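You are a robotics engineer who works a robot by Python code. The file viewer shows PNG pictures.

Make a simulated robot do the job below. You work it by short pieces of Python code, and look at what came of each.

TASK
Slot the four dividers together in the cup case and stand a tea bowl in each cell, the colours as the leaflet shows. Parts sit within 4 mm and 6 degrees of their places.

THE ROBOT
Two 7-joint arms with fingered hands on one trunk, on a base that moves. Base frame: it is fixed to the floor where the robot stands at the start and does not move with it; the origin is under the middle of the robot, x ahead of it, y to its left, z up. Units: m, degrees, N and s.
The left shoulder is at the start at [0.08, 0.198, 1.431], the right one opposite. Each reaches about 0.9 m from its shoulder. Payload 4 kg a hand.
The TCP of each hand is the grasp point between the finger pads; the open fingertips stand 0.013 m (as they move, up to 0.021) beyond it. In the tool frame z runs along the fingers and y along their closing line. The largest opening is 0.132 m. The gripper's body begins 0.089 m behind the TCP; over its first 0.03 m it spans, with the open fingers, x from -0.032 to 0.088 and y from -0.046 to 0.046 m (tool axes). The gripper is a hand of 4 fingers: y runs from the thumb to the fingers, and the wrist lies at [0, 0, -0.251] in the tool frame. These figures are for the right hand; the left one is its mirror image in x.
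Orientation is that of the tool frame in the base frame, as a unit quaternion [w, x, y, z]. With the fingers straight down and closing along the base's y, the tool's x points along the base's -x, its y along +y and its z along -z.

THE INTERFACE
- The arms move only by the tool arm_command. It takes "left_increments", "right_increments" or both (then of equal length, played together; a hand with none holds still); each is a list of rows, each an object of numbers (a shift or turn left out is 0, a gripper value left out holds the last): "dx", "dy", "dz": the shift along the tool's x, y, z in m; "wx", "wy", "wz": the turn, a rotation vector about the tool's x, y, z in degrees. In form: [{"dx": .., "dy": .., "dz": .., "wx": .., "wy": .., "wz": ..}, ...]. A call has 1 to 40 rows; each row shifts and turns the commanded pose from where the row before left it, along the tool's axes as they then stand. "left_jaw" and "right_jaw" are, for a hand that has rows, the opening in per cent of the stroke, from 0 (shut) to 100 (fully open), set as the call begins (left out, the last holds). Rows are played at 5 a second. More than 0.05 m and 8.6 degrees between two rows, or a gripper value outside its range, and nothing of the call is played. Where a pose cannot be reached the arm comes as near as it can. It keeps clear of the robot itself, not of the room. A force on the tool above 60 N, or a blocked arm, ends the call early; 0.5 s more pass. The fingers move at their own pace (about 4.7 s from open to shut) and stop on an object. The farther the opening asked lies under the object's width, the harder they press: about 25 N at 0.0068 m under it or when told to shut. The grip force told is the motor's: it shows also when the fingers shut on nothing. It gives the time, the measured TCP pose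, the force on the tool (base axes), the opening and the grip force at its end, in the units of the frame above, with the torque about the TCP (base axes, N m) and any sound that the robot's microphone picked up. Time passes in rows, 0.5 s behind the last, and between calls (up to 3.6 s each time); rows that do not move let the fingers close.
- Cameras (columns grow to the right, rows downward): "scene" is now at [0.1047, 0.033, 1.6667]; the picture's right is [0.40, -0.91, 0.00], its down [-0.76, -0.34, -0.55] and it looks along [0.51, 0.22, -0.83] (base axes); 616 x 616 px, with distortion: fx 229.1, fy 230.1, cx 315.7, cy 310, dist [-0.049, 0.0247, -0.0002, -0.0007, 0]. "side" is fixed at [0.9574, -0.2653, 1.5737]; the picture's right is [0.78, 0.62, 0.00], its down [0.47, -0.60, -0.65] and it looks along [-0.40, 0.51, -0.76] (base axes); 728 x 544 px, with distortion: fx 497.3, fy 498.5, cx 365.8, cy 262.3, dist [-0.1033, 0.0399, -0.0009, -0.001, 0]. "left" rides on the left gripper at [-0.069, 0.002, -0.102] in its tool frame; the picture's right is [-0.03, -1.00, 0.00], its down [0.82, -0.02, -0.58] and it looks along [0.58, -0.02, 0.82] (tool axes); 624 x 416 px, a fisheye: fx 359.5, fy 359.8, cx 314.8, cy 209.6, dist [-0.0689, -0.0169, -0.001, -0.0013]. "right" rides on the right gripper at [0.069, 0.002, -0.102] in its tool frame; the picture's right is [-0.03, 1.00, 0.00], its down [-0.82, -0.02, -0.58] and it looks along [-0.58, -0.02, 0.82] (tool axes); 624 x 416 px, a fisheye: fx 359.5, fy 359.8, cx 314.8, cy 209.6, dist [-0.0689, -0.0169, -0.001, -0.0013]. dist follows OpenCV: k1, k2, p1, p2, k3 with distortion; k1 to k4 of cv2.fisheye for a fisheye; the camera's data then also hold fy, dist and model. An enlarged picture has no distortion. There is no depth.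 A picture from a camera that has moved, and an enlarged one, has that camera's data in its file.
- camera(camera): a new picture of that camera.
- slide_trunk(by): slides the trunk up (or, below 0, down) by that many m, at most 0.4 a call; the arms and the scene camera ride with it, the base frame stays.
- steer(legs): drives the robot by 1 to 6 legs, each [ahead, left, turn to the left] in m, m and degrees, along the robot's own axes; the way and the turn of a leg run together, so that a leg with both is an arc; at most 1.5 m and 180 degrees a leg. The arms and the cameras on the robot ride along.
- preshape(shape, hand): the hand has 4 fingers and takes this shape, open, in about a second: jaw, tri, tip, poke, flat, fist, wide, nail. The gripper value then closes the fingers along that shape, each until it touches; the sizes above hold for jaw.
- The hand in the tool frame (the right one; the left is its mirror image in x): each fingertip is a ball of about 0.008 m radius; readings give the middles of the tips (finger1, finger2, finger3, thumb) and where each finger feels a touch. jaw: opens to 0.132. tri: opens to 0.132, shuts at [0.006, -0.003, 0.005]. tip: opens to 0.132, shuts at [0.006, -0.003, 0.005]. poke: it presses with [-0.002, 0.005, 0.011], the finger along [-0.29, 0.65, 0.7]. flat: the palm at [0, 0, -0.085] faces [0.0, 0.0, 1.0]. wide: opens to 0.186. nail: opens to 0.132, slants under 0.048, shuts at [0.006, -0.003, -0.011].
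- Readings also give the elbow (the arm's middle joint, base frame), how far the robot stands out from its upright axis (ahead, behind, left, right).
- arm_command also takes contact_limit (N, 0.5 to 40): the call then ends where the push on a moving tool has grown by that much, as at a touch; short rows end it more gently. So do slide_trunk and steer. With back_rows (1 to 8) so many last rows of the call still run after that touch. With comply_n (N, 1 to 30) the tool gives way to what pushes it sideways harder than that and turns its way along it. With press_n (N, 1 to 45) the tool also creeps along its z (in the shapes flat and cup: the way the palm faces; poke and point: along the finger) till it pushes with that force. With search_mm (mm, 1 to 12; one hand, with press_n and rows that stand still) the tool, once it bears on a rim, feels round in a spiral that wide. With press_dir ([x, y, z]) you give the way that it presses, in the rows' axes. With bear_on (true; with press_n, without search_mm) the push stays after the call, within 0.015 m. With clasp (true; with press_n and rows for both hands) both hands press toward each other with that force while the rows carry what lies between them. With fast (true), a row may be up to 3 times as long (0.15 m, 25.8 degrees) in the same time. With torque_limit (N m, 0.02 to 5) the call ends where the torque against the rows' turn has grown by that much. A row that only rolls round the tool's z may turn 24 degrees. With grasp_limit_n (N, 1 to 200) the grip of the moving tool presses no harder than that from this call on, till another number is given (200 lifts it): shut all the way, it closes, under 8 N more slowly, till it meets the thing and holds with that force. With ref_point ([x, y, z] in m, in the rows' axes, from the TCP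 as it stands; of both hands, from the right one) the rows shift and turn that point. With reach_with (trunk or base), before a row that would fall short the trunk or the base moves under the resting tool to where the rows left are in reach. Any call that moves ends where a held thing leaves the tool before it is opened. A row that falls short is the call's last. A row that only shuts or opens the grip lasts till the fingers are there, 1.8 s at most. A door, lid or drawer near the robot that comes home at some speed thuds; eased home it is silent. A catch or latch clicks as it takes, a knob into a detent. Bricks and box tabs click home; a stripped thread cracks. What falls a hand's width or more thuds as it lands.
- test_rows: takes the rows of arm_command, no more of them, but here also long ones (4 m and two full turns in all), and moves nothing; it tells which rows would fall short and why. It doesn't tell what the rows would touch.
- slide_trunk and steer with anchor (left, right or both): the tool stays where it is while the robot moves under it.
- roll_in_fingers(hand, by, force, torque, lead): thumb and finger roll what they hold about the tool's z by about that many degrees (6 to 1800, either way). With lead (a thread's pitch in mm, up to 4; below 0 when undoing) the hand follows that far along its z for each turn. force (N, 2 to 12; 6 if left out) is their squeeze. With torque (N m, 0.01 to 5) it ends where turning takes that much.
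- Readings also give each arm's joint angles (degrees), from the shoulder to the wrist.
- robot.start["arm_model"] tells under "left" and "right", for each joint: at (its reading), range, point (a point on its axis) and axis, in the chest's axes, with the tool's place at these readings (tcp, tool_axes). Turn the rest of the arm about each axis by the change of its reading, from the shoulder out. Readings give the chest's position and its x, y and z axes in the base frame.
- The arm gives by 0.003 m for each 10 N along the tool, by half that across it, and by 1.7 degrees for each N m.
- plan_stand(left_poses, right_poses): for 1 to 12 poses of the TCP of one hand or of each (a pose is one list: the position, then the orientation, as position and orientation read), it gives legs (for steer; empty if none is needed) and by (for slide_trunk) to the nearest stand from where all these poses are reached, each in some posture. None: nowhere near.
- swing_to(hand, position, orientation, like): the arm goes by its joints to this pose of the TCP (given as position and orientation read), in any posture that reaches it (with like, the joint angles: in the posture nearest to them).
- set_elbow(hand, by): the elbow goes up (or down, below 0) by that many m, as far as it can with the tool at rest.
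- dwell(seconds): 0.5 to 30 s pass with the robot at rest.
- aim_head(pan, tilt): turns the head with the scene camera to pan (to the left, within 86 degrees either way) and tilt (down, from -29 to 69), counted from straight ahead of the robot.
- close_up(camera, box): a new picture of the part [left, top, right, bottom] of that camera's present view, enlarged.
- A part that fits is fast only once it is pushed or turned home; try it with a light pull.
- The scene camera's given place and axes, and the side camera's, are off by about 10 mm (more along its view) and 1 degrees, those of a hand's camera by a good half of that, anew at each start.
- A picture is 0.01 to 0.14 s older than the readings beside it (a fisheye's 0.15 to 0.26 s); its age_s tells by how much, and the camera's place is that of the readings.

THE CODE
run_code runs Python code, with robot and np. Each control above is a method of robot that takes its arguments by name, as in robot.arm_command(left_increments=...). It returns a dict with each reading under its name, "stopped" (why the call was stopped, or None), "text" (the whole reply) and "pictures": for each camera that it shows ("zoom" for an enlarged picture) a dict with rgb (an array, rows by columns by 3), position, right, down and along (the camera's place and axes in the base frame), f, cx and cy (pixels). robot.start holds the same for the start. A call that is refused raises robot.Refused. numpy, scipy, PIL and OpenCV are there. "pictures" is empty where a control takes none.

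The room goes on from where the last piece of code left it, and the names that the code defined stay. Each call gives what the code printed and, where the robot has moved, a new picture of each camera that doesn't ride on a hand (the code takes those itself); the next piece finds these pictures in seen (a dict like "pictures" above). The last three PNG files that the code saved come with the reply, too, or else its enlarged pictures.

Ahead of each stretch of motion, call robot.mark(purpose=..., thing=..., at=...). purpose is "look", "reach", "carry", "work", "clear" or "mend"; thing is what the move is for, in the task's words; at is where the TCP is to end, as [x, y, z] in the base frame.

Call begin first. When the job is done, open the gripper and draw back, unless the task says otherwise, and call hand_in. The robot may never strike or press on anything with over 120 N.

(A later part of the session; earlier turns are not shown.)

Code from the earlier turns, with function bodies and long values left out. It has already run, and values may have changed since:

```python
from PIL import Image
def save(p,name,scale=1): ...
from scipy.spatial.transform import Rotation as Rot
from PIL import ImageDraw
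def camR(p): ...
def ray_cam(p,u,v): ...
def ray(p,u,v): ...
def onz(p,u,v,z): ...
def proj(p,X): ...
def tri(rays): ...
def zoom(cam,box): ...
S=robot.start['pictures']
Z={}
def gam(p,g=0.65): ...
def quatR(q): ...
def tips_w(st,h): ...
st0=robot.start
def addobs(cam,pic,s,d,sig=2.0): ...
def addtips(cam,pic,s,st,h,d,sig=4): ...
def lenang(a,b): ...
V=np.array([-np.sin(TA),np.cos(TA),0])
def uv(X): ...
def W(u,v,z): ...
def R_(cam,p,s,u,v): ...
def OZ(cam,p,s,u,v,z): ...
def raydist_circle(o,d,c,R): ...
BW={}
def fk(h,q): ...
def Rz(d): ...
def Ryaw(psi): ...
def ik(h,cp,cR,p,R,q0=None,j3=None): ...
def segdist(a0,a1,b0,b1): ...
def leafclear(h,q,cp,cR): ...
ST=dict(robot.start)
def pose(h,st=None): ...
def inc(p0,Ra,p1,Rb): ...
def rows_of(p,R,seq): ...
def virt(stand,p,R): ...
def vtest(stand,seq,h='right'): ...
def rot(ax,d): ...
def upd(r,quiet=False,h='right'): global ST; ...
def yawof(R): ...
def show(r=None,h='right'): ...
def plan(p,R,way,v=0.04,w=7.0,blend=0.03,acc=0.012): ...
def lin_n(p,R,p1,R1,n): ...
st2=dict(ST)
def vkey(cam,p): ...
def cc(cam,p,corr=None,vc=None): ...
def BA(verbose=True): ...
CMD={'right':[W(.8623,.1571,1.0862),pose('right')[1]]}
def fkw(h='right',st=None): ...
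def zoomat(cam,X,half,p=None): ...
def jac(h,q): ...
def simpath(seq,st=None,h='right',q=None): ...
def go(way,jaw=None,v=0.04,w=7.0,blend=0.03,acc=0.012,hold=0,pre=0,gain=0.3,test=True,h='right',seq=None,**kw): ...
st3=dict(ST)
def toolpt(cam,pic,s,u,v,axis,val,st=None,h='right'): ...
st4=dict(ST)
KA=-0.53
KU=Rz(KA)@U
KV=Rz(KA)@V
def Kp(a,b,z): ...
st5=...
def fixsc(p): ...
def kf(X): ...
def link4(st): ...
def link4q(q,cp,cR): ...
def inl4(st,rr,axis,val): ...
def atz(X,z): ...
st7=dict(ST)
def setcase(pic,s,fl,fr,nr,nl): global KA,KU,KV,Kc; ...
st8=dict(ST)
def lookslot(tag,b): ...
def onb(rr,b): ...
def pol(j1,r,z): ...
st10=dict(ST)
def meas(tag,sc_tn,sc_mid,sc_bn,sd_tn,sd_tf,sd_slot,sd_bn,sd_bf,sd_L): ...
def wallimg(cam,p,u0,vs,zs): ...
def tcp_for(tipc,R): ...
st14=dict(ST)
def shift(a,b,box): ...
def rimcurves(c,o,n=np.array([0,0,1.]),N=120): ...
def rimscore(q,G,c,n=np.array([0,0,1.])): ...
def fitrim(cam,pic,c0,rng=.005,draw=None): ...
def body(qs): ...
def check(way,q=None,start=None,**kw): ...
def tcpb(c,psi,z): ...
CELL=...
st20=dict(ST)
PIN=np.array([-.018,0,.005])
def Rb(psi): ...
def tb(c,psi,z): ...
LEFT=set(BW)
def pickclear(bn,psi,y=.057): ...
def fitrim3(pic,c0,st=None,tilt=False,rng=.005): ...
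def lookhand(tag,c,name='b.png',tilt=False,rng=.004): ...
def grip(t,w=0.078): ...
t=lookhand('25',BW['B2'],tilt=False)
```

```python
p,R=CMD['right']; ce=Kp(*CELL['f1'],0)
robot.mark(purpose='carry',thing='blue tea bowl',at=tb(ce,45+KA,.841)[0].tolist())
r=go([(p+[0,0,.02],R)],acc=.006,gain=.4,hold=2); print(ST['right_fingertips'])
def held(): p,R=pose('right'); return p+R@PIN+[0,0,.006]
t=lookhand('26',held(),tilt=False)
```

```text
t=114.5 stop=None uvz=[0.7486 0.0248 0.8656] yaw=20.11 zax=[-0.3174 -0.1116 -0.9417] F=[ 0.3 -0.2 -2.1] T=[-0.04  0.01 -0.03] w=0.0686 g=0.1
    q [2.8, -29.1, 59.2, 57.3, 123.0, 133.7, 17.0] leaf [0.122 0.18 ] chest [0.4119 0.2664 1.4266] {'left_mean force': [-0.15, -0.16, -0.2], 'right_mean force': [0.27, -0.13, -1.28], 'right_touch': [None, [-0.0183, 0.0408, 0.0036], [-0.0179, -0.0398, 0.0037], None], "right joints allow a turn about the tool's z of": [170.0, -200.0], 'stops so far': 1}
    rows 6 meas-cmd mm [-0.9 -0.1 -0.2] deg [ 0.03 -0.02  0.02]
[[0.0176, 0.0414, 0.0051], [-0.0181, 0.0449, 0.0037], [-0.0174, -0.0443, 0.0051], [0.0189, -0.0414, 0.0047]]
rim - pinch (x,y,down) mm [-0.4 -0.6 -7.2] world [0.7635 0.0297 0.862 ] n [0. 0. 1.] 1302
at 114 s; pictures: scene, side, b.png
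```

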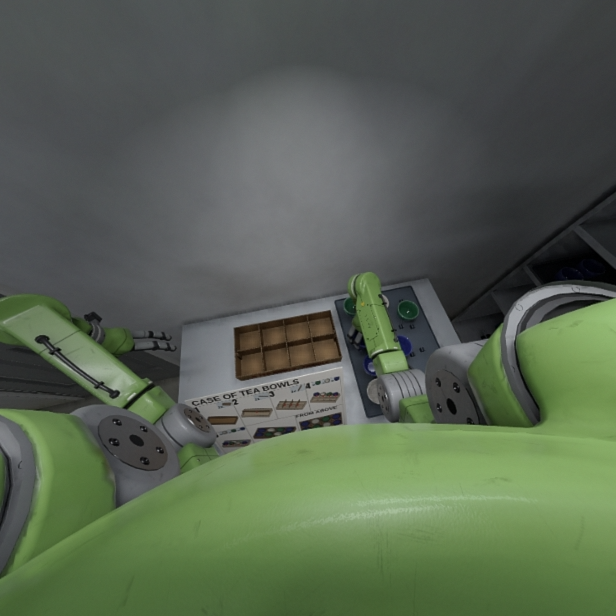

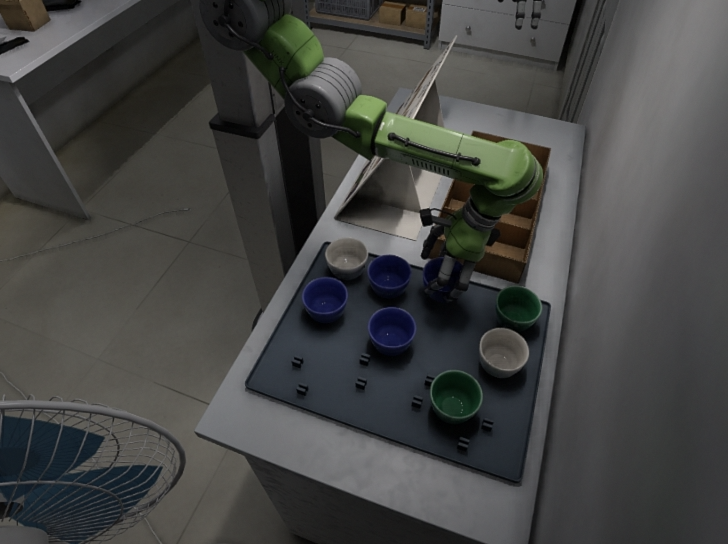

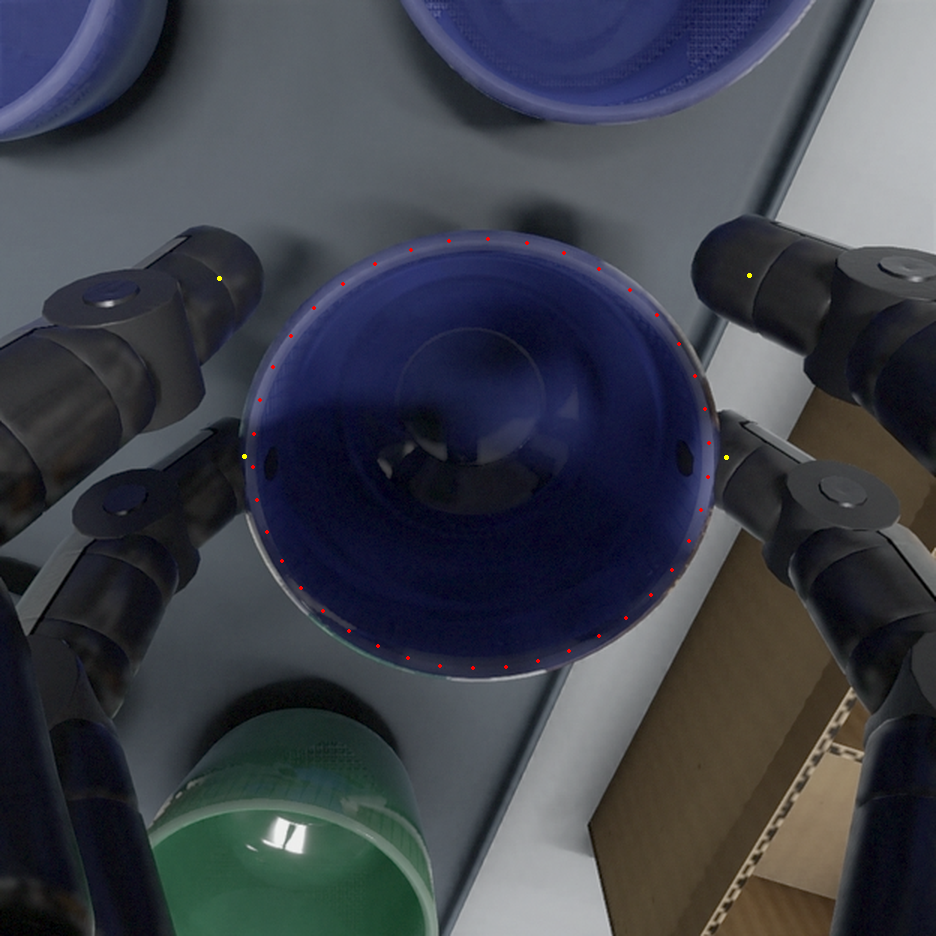

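```python
prs=[(S['right'],st0),(Z['r2_case'],st2),(Z['r3'],st3),(Z['r4'],st4),(Z['r5'],st5),(Z['r7'],st7),(Z['r8'],st8),(Z['r10'],st10),(Z['r14'],st14),(Z['r20'],st20)]
ds=np.array([pose('right',s)[1].T@(np.array(p_['position'])-pose('right',s)[0]) for p_,s in prs]); print(ds.mean(0),ds.std(0))
CT=ds.mean(0); CR=Rot.from_matrix([pose('right',s)[1].T@camR(p_) for p_,s in prs]).mean().as_matrix()
_zoom=zoom
def rzoom(box):
    pic=_zoom('right',box); p,R=pose('right'); pic['position']=p+R@CT; pic['right'],pic['down'],pic['along']=(R@CR).T; return pic
def lookhand(tag,c,name='b.png',tilt=False,rng=.004):
    pic=Z['r'+tag]=rzoom([140,60,505,400])
    p,R=pose('right'); c2,n,sc_=fitrim3(pic,c,tilt=tilt,rng=rng)
    im=Image.fromarray(gam(pic)).resize((936,936),Image.LANCZOS); d=ImageDraw.Draw(im)
    for x in proj(cc('right',pic),rimcurves(c2,pic['position'],n,N=40)[0])*1.5+.25: d.ellipse([x[0]-1.5,x[1]-1.5,x[0]+1.5,x[1]+1.5],fill='red')
    for a in (-.0955,0,.0955):
        for b in np.arange(-.19,.191,.012):
            x=proj(cc('right',pic),Kp(a,b,.8445 if a==0 else .8465))[0]*1.5+.25
            if np.linalg.norm(Kp(a,b,.85)-p)<.13: d.ellipse([x[0]-1.5,x[1]-1.5,x[0]+1.5,x[1]+1.5],fill='cyan')
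    for b in (-.1915,-.096,0,.096,.1915):
        for a in np.arange(-.09,.091,.012):
            x=proj(cc('right',pic),Kp(a,b,.8445 if abs(b)<.1 else .8465))[0]*1.5+.25
            if np.linalg.norm(Kp(a,b,.85)-p)<.13: d.ellipse([x[0]-1.5,x[1]-1.5,x[0]+1.5,x[1]+1.5],fill='cyan')
    im.save(name); t=c2-(p+R@PIN); H=Ryaw(yawof(R)); print('rim - pinch (x,y,down) mm',(H.T@t*1000).round(1),'world',uv(c2),'case',kf(c2),round(sc_)); return t
COL={'B':'blue','W':'white','G':'green'}
def carry(bn,cn,tag,mid=None,psi=45,zc=.915,do=True):
    p,R=CMD['right']; c=p+R@PIN; ce=Kp(*CELL[cn],0); ps0=yawof(R)
    way=[tb(c,ps0,zc)]+(mid or [])+[tb(ce,psi+KA,zc),tb(ce,psi+KA,.858)]
    check(way+[tb(ce,psi+KA,.84)],blend=.018); l=check.leaf; check(way,blend=.018)
    assert check.body>0 and check.leaf>.058,(check.body,check.leaf)
    if not do: return
    robot.mark(purpose='carry',thing=COL[bn[0]]+' tea bowl',at=tb(ce,psi+KA,.841)[0].tolist())
    r=go(way,v=.025,acc=.006,blend=.018,gain=.4); LEFT.discard(bn)
    t=lookhand(tag,held())
    Z['sd'+tag]=zoomat('side',atz(ce,.85),50); save(gam(Z['sd'+tag],.55),'c.png',1.5)
    return t
t=carry('B2','f1','27')
```

```text
[ 0.0689  0.0015 -0.1015] [0.0008 0.001  0.0009]
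min [-20. -35.  41.  40. 113. 127.   8.] max [  3.   1.  72.  57. 127. 146.  21.] end [-20.   1.  41.  40. 127. 127.  21.] body 0.019 leaf [0.107 0.124] n 11
min [-20. -35.  46.  39. 113. 131.   8.] max [  3.  -1.  72.  57. 124. 146.  18.] end [-20.  -1.  46.  41. 124. 131.  18.] body 0.019 leaf [0.112 0.129] n 11
t=118.1 stop=None uvz=[0.8426 0.1641 0.8683] yaw=43.80 zax=[-0.2506 -0.2468 -0.9361] F=[-0.8  0.8 -1. ] T=[-0.03  0.03  0.01] w=0.0684 g=0.1
    q [-20.6, -0.8, 44.6, 42.0, 123.4, 131.8, 18.0] leaf [0.11  0.127] chest [0.4127 0.2665 1.4267] {'right_touch': [None, [-0.0186, 0.0392, 0.0045], [-0.0179, -0.0401, 0.0038], None], "right joints allow a turn about the tool's z of": [160.0, -200.0], 'stops so far': 1}
    rows 16 meas-cmd mm [-1.   0.1 -0.6] deg [-0.59  0.25 -0.3 ]
rim - pinch (x,y,down) mm [-0.2 -0.8 -7.1] world [0.8542 0.1741 0.8644] case [ 0.0474 -0.1445  0.8644] 1440
at 118 s; pictures: scene, side, b.png, c.png
```

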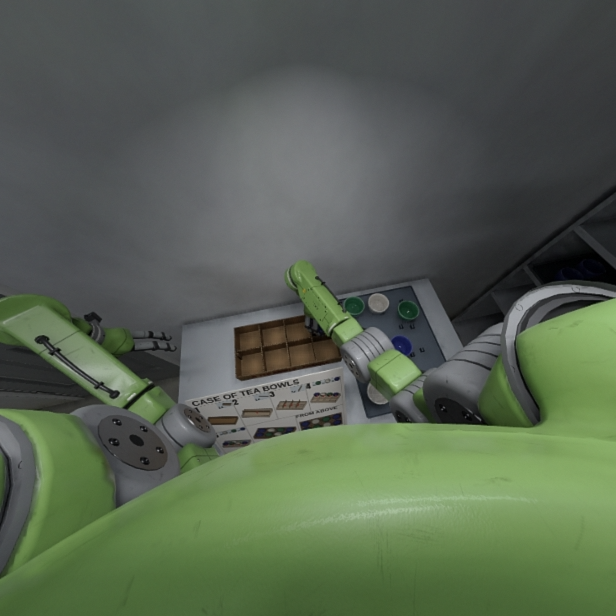

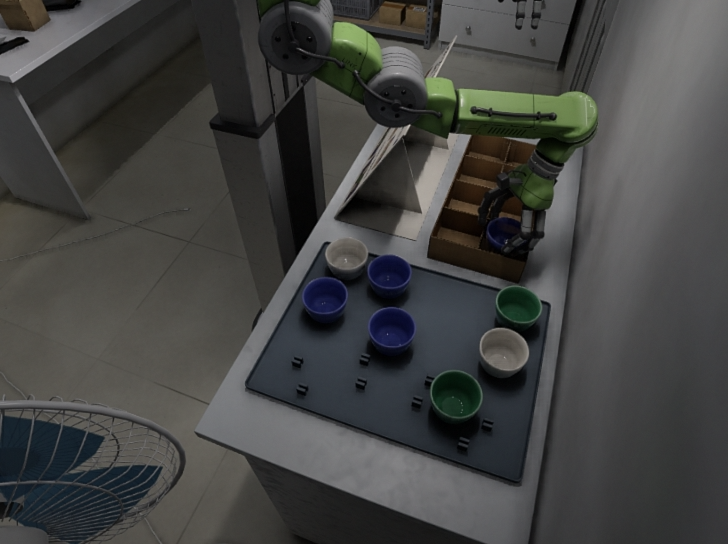

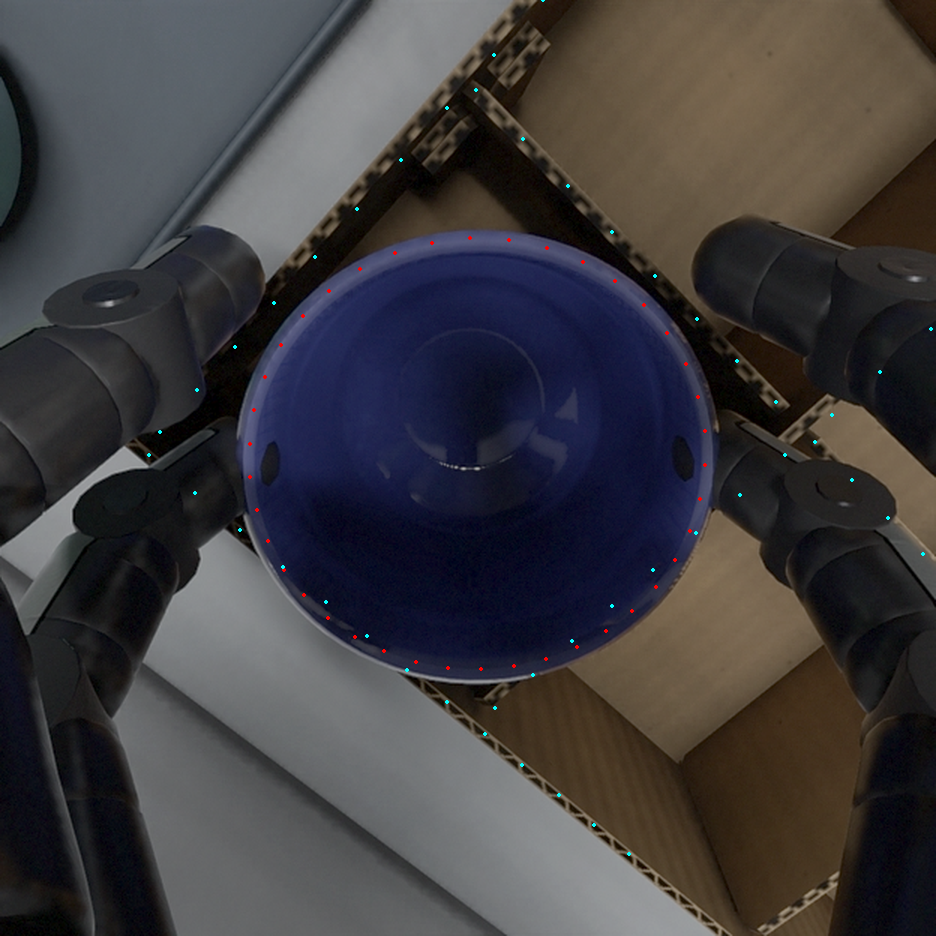

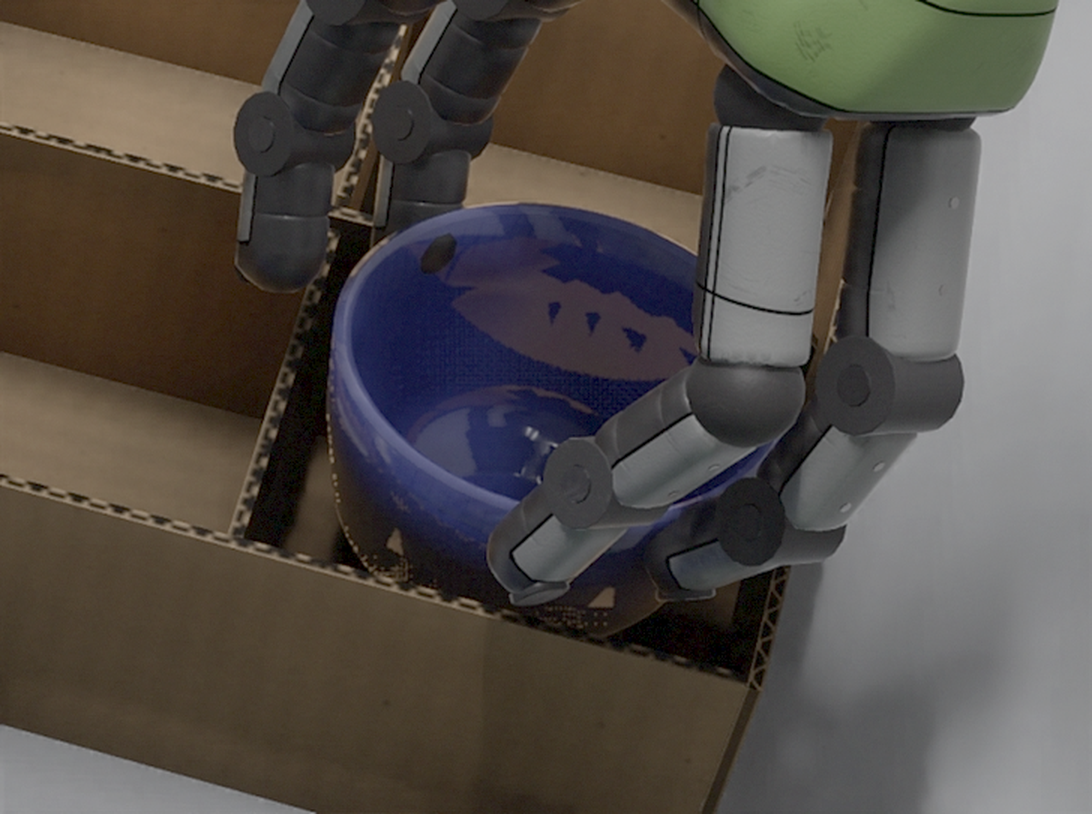

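```python
def setdown(name,da,db,zf,w=0.085):
    p,R=CMD['right']; pm,Rm=pose('right'); z=((p+pm)/2+R@PIN)[2]; d=KU*da+KV*db
    way=[(p+d+[0,0,-.004],R),(p+d+[0,0,zf-z],R)]
    robot.mark(purpose='carry',thing=name+' tea bowl',at=way[-1][0].tolist())
    r=go([],seq=plan(p,R,way,v=.005,acc=.005,blend=.002),contact_limit=2,gain=.3)
    pm,Rm=pose('right'); print('pinch',kf(pm+Rm@PIN))
    if (pm+Rm@PIN)[2]>zf+.004: raise Exception('stopped high')
    robot.mark(purpose='clear',thing=name+' tea bowl',at=(pm+[0,0,.03]).tolist())
    r=go([],jaw=w,hold=1,gain=.2); print(ST['right_fingertips'])
setdown('blue',0,-.001,.8415)
t=lookhand('28',Kp(*CELL['f1'],.8408))
Z['sd28']=zoomat('side',Kp(*CELL['f1'],.85),50); save(gam(Z['sd28'],.55),'c.png',1.5)
```

```text
t=119.5 stop=None uvz=[0.8435 0.164  0.8517] yaw=43.76 zax=[-0.251  -0.2446 -0.9366] F=[ 0.2 -0.2 -0.9] T=[-0.04  0.04 -0.02] w=0.0684 g=0.1
    q [-20.4, 1.3, 41.1, 40.4, 126.7, 126.8, 21.5] leaf [0.107 0.126] chest [0.4129 0.2664 1.4294] {'right_touch': [None, [-0.0181, 0.0405, 0.0039], [-0.018, -0.0399, 0.0035], None], "right joints allow a turn about the tool's z of": [160.0, -200.0], 'stops so far': 1}
    rows 5 meas-cmd mm [ 0.3  0.9 -0.9] deg [-0.06  0.08 -0.17]
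pinch [ 0.0476 -0.1442  0.8407]
t=123.8 stop=None uvz=[0.8435 0.1639 0.8522] yaw=43.73 zax=[-0.2487 -0.2461 -0.9368] F=[-0.1  0.7  0.3] T=[-0.   -0.04 -0.06] w=0.0829 g=0.0
    q [-20.4, 1.3, 41.2, 40.5, 126.7, 126.8, 21.5] leaf [0.108 0.126] chest [0.4124 0.2663 1.4295] {'left_mean force': [-0.01, -0.06, -0.06], 'right_mean force': [0.0, 0.02, -1.09], 'right_touch': [None, None, [-0.0238, -0.0555, -0.0014], None], "right joints allow a turn about the tool's z of": [160.0, -200.0], 'stops so far': 1}
    rows 1 meas-cmd mm [ 0.2  0.6 -0.2] deg [-0.1  -0.11 -0.02]
[[0.0183, 0.0501, 0.0048], [-0.0174, 0.0493, 0.0046], [-0.0176, -0.0483, 0.0067], [0.0187, -0.0504, 0.005]]
rim - pinch (x,y,down) mm [ 0.3 -0.4 -0.4] world [0.8545 0.1738 0.8416] case [ 0.0477 -0.1448  0.8416] 1451
at 124 s; pictures: scene, side, b.png, c.png
```

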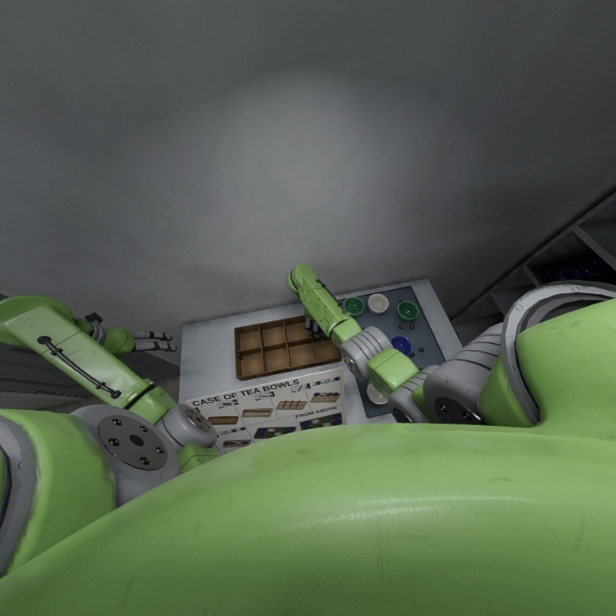

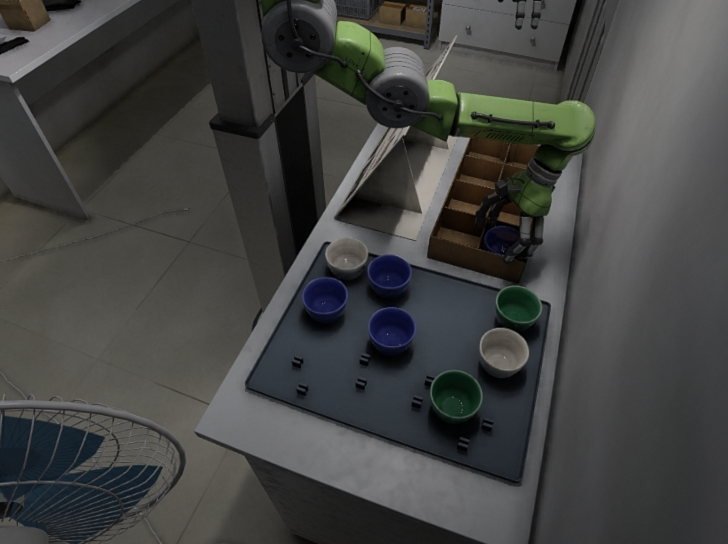

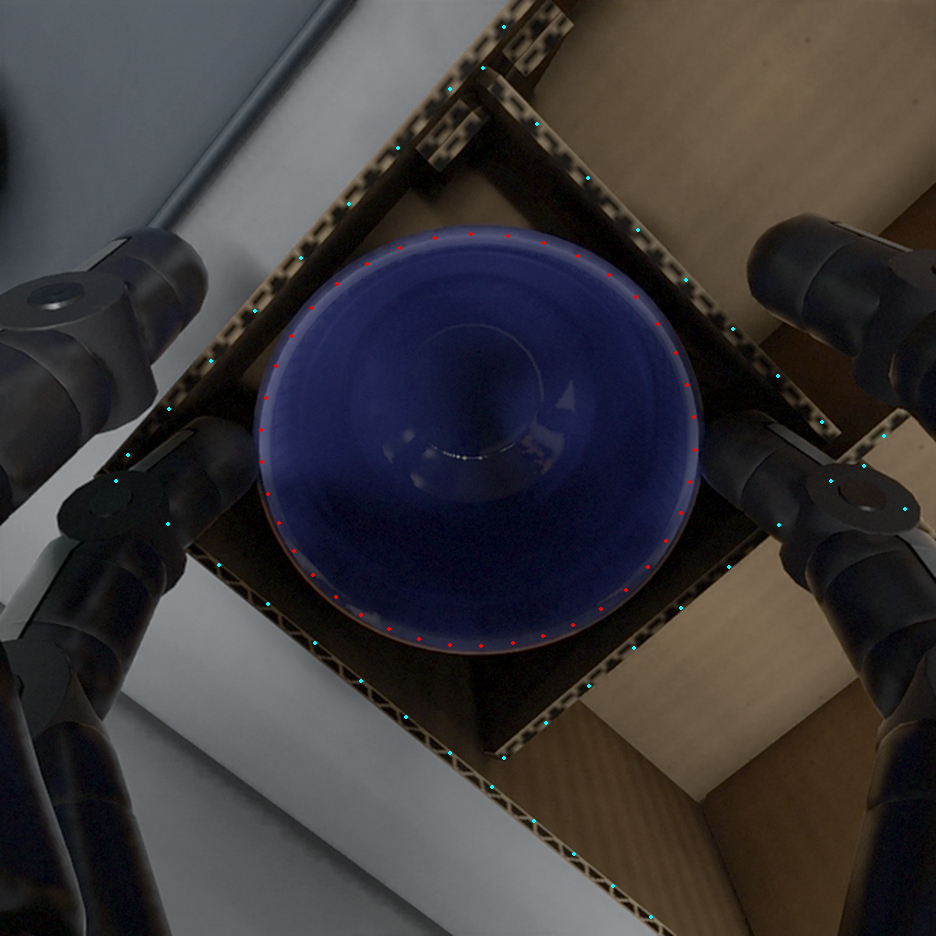

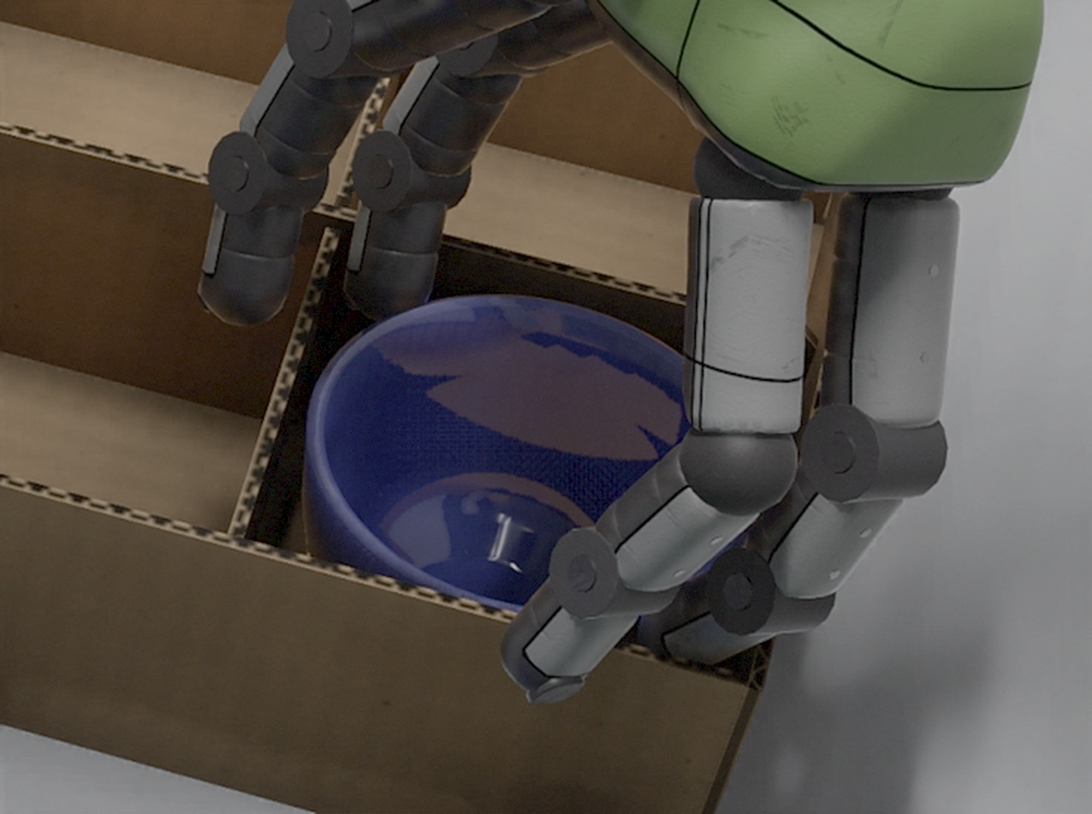

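```python
def reach(bn,psi,tag,mid=None,do=True,zt=.885,clear=True):
    p,R=CMD['right']; c=p+R@PIN; ps0=yawof(R)
    up=[(p+[0,0,.022],R)] if clear else []
    way=([tb(c-V*.02,ps0,zt)] if clear else [])+(mid or [])+[tb(BW[bn],psi,zt-.008),tb(BW[bn],psi,.8358)]
    qs=check(up+way,blend=.02); ok=check.body>0 and check.leaf>.056 and qs[:,4].max()<163 and qs[:,5].max()<160 and pickclear(bn,psi)>.004
    print('  pickclear',pickclear(bn,psi),ok)
    if not do: return qs
    assert ok
    if clear:
        robot.mark(purpose='clear',thing='tea bowl',at=up[0][0].tolist()); go(up,gain=.3)
    robot.mark(purpose='reach',thing=COL[bn[0]]+' tea bowl',at=way[-1][0].tolist())
    r=go(way,jaw=0.098,blend=.02,acc=.008,gain=.5); assert not r['stopped']
    return lookhand(tag,BW[bn])
for ps in (-20,0,20,45): print(ps); reach('Gr',ps,'',do=False)
```

```text
-20
min [-21.  -8.  24.  32. 120. 120.  12.] max [ 34.  22.  54.  44. 134. 137.  36.] end [ 34.  22.  24.  32. 134. 120.  36.] body 0.087 leaf [0.111 0.128] n 15
  pickclear 0.0144 True
0
min [-21.  -9.  29.  32. 120. 118.   9.] max [ 31.  17.  55.  44. 130. 136.  20.] end [ 31.  17.  29.  32. 130. 118.  20.] body 0.084 leaf [0.111 0.128] n 14
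  pickclear 0.0207 True
20
min [-21. -11.  35.  33. 119. 113.  -1.] max [ 29.  11.  56.  44. 128. 136.  20.] end [ 29.  11.  35.  33. 128. 113.   5.] body 0.08 leaf [0.111 0.128] n 14
  pickclear 0.0371 True
45
min [-21. -13.  42.  36. 119. 106. -18.] max [ 27.   3.  57.  45. 128. 136.  20.] end [ 27.   3.  42.  36. 128. 106. -13.] body 0.072 leaf [0.111 0.128] n 14
  pickclear 0.0485 True
at 124 s; pictures: none, as the robot has not moved
```

```python
t=reach('Gr',44,'29')
def scenepic(box):
    pic=zoom('scene',box); return pic
Z['sc29']=scenepic([228,285,348,405]); save(gam(Z['sc29']),'a.png',2)
print(uv(Z['sc29']['position']))
```

```text
min [-21. -13.  42.  36. 119. 106. -18.] max [ 27.   3.  57.  45. 127. 136.  20.] end [ 27.   3.  42.  36. 127. 106. -12.] body 0.072 leaf [0.111 0.128] n 14
  pickclear 0.048 True
t=124.8 stop=None uvz=[0.8427 0.1632 0.8744] yaw=43.81 zax=[-0.2493 -0.2446 -0.937 ] F=[ 0.  -0.5  0.6] T=[ 0.01 -0.   -0.01] w=0.0847 g=0.1
    q [-20.4, -1.7, 46.4, 41.3, 123.4, 131.9, 17.7] leaf [0.113 0.132] chest [0.4123 0.2663 1.4295] {"right joints allow a turn about the tool's z of": [160.0, -200.0], 'stops so far': 1}
    rows 3 meas-cmd mm [-0.6 -0.2  0.1] deg [0.07 0.01 0.03]
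t=128.2 stop=None uvz=[ 0.8299 -0.1938  0.8457] yaw=44.35 zax=[-0.2436 -0.2325 -0.9416] F=[ 1.3 -0.6  0.3] T=[-0.04 -0.02  0.01] w=0.0961 g=0.0
    q [27.1, 3.4, 39.9, 38.1, 127.4, 106.9, -13.5] leaf [0.232 0.206] chest [0.4112 0.2645 1.4309] {"right joints allow a turn about the tool's z of": [190.0, -170.0], 'stops so far': 1}
    rows 15 meas-cmd mm [ 1.  -1.3 -1. ] deg [ 0.38 -0.08  0.27]
rim - pinch (x,y,down) mm [ 0.6  1.  -7.5] world [ 0.8397 -0.1828  0.8424] case [ 0.0379 -0.5017  0.8424] 1597
[0.5101 0.251  1.6559]
at 128 s; pictures: scene, side, b.png, a.png
```

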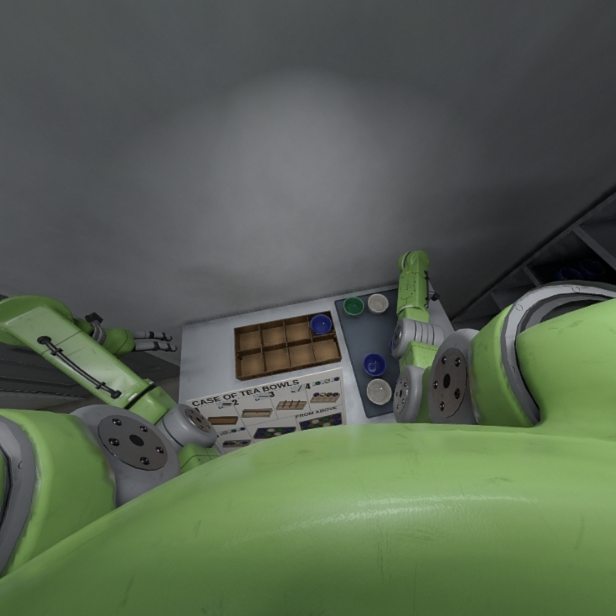

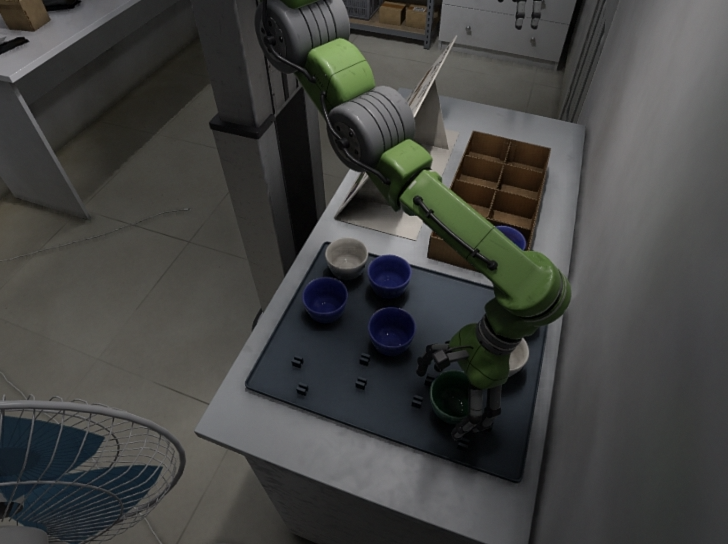

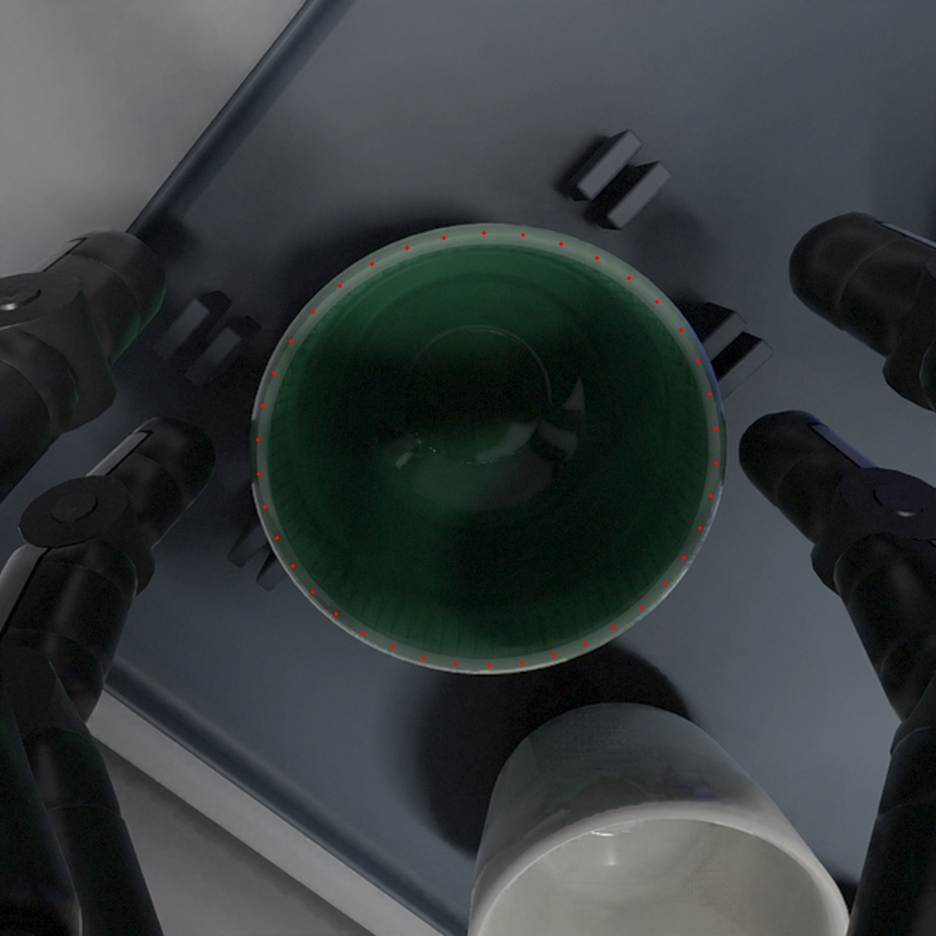

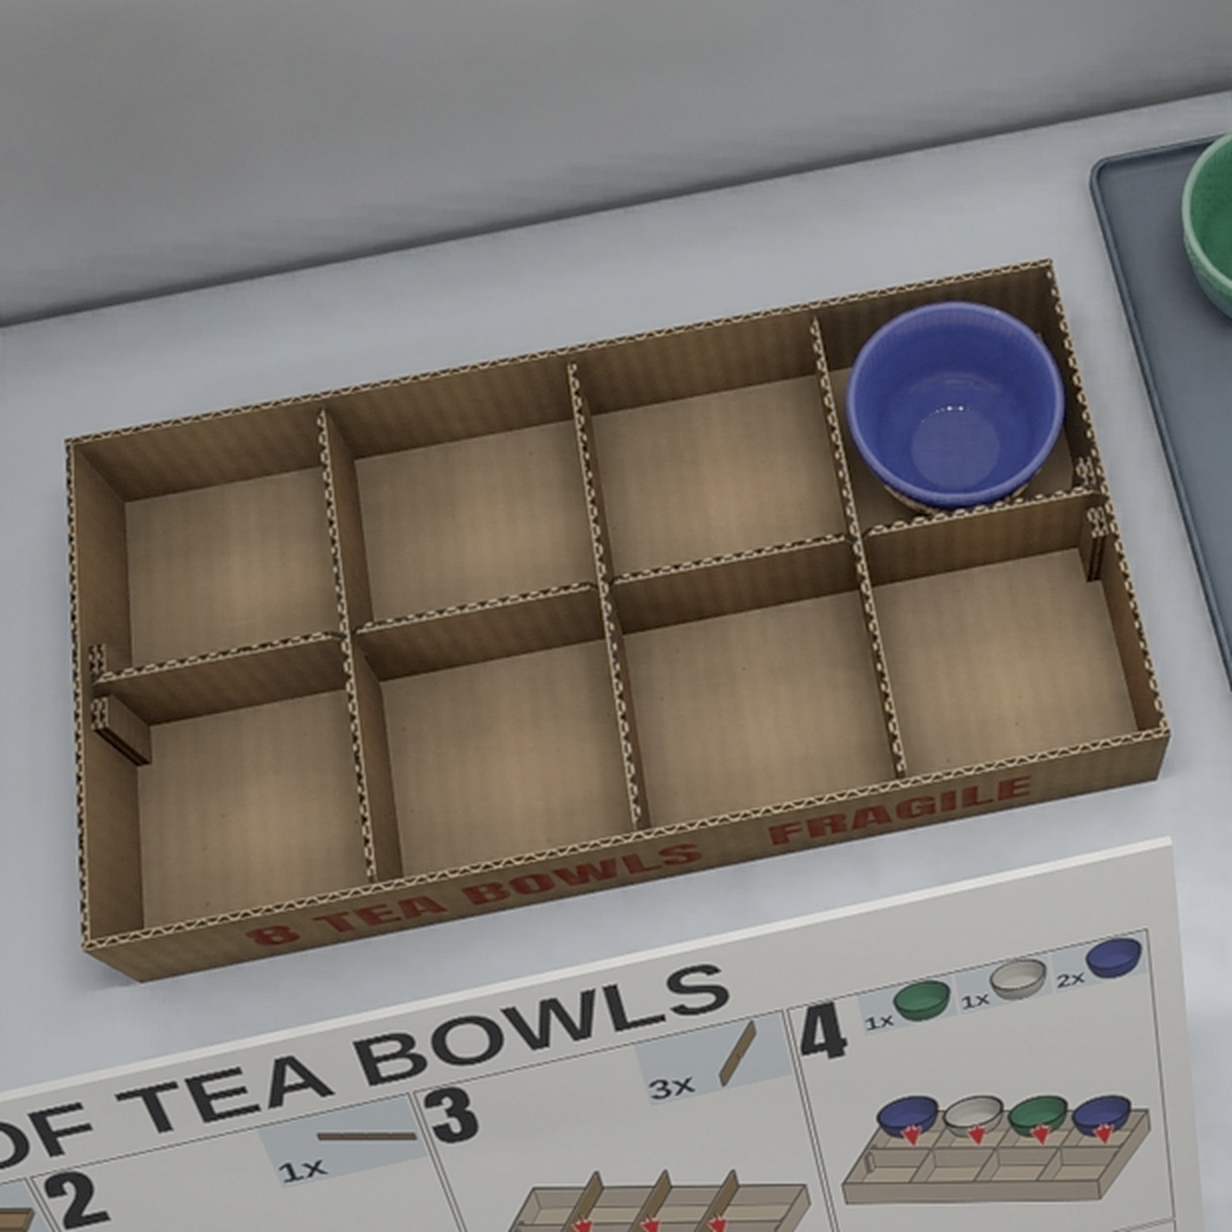

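```python
robot.mark(purpose='reach',thing='green tea bowl',at=pose('right')[0].tolist())
r=go([],jaw=0.068,hold=2,gain=0,grasp_limit_n=14)
print(r['text'])
carry('Gr','f2','x',do=False)
```

```text
t=131.1 stop=None uvz=[ 0.8301 -0.1939  0.8455] yaw=44.33 zax=[-0.2431 -0.2344 -0.9413] F=[-0.1  0.1 -1.3] T=[ 0.   -0.03 -0.02] w=0.0704 g=0.1
    q [27.1, 3.4, 39.9, 38.1, 127.4, 106.8, -13.4] leaf [0.232 0.206] chest [0.4114 0.2644 1.4308] {'left_mean force': [0.05, -0.23, -0.03], 'right_mean force': [0.05, -0.07, -0.72], 'right_touch': [None, [-0.018, 0.041, 0.004], [-0.0184, -0.0399, 0.0041], None], "right joints allow a turn about the tool's z of": [190.0, -170.0], 'stops so far': 1}
    rows 2 meas-cmd mm [ 0.7 -0.7 -0.7] deg [ 0.   -0.05  0.1 ]
clock: 131.1
left_position: [0.501, 0.8757, 1.0896]
left_orientation: [0.0, -0.369, 0.929, 0.0]
left_ft_force: [-0.1, 0.1, -0.6]
left_mean force: [0.05, -0.23, -0.03]
left_wrist_torque: [0.03, 0.02, 0.03]
left_width: 0.1318
left_grip_force: 0.0
left_shape: jaw
left_fingertips: [[-0.0179, 0.0742, 0.0039], [0.0179, 0.0737, 0.006], [0.0181, -0.074, 0.0049], [-0.0182, -0.0736, 0.0051]]
left_joint angles: [39.3, -41.4, 95.4, 63.2, 71.1, -160.5, 146.8]
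left_elbow: [0.3444, 0.6338, 1.2361]
right_position: [0.8491, 0.0751, 0.8455]
right_orientation: [-0.147, -0.511, 0.842, -0.088]
right_ft_force: [-0.1, 0.1, -1.3]
right_mean force: [0.05, -0.07, -0.72]
right_wrist_torque: [0.01, -0.03, -0.02]
right_width: 0.0704
right_grip_force: 0.1
right_shape: jaw
right_fingertips: [[0.0176, 0.0418, 0.005], [-0.0178, 0.0447, 0.0061], [-0.0179, -0.0453, 0.0042], [0.0173, -0.0419, 0.0045]]
right_touch: [-, [-0.018, 0.041, 0.004], [-0.0184, -0.0399, 0.0041], -]
right_joint angles: [27.1, 3.4, 39.9, 38.1, 127.4, 106.8, -13.4]
right_elbow: [0.5935, 0.1973, 1.1621]
right joints allow a turn about the tool's z of: [190.0, -170.0]
trunk travel left (down, up): [-0.84, 0.0]
robot x, y, heading: [0.3068, 0.3801, 18.5]
stands out: [0.543, 0.275, 0.495, 0.521]
chest position: [0.3082, 0.3797, 1.4308]
chest axes: [[0.949, 0.3153, -0.0017], [-0.3153, 0.949, 0.0003], [0.0017, 0.0002, 1.0]]
head pan, tilt: [-12.1, 63.9]
stops so far: 1
min [-31. -16.  24.  38. 113. 108. -24.] max [ 27.  18.  62.  47. 132. 145.  33.] end [-31.  18.  24.  39. 132. 125.  33.] body 0.066 leaf [0.125 0.128] n 19
min [-31. -16.  28.  38. 113. 109. -24.] max [ 27.  16.  62.  47. 128. 145.  30.] end [-31.  16.  28.  40. 128. 130.  30.] body 0.066 leaf [0.129 0.13 ] n 18
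at 131 s; pictures: scene, side
```

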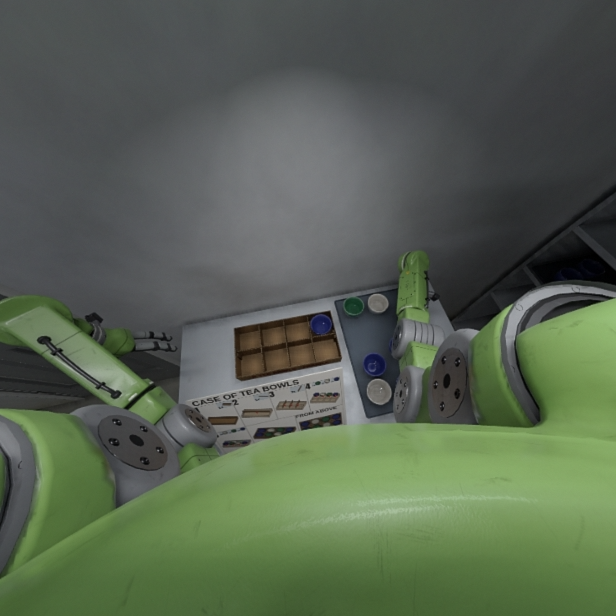

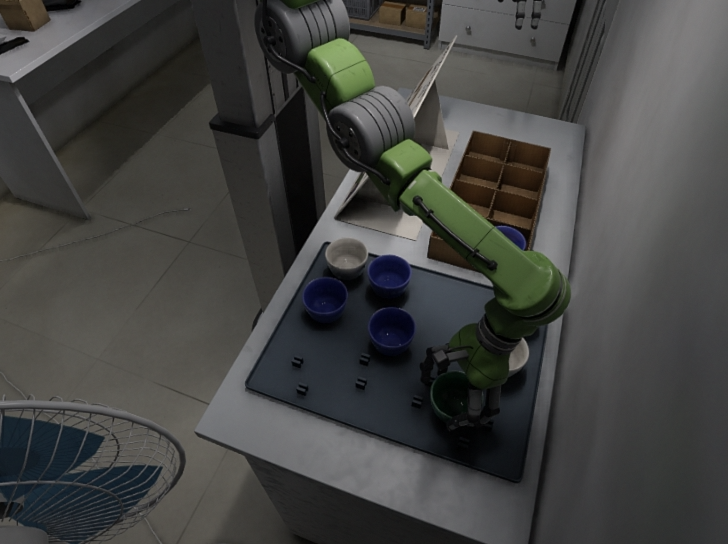

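```python
t=carry('Gr','f2','gr2'); print(CELL['f2']); print(ST['right_fingertips'],ST['right_touch'])
```

```text
min [-31. -16.  24.  38. 113. 108. -24.] max [ 27.  18.  62.  47. 132. 145.  33.] end [-31.  18.  24.  39. 132. 125.  33.] body 0.066 leaf [0.125 0.128] n 19
min [-31. -16.  28.  38. 113. 109. -24.] max [ 27.  16.  62.  47. 128. 145.  30.] end [-31.  16.  28.  40. 128. 130.  30.] body 0.066 leaf [0.129 0.13 ] n 18
t=137.6 stop=None uvz=[0.8448 0.2611 0.8683] yaw=44.26 zax=[-0.2443 -0.2445 -0.9384] F=[-0.9  0.8 -1.4] T=[-0.    0.06  0.02] w=0.0696 g=0.0
    q [-31.1, 14.7, 29.2, 39.9, 128.5, 129.7, 29.9] leaf [0.129 0.131] chest [0.4131 0.2662 1.4329] {'right_touch': [None, [-0.0184, 0.0399, 0.0043], [-0.0176, -0.0395, 0.0047], None], "right joints allow a turn about the tool's z of": [150.0, -210.0], 'stops so far': 1}
    rows 28 meas-cmd mm [-0.1  1.  -0.6] deg [-0.33 -0.01  0.15]
rim - pinch (x,y,down) mm [ 0.4 -0.6 -7.5] world [0.8558 0.2709 0.8649] case [ 0.0476 -0.0477  0.8649] 1523
(0.0477, -0.048)
[[0.0176, 0.0418, 0.005], [-0.0176, 0.045, 0.0048], [-0.0179, -0.0438, 0.0052], [0.0173, -0.0419, 0.0045]] [None, [-0.0184, 0.0399, 0.0043], [-0.0176, -0.0395, 0.0047], None]
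at 138 s; pictures: scene, side, b.png, c.png
```

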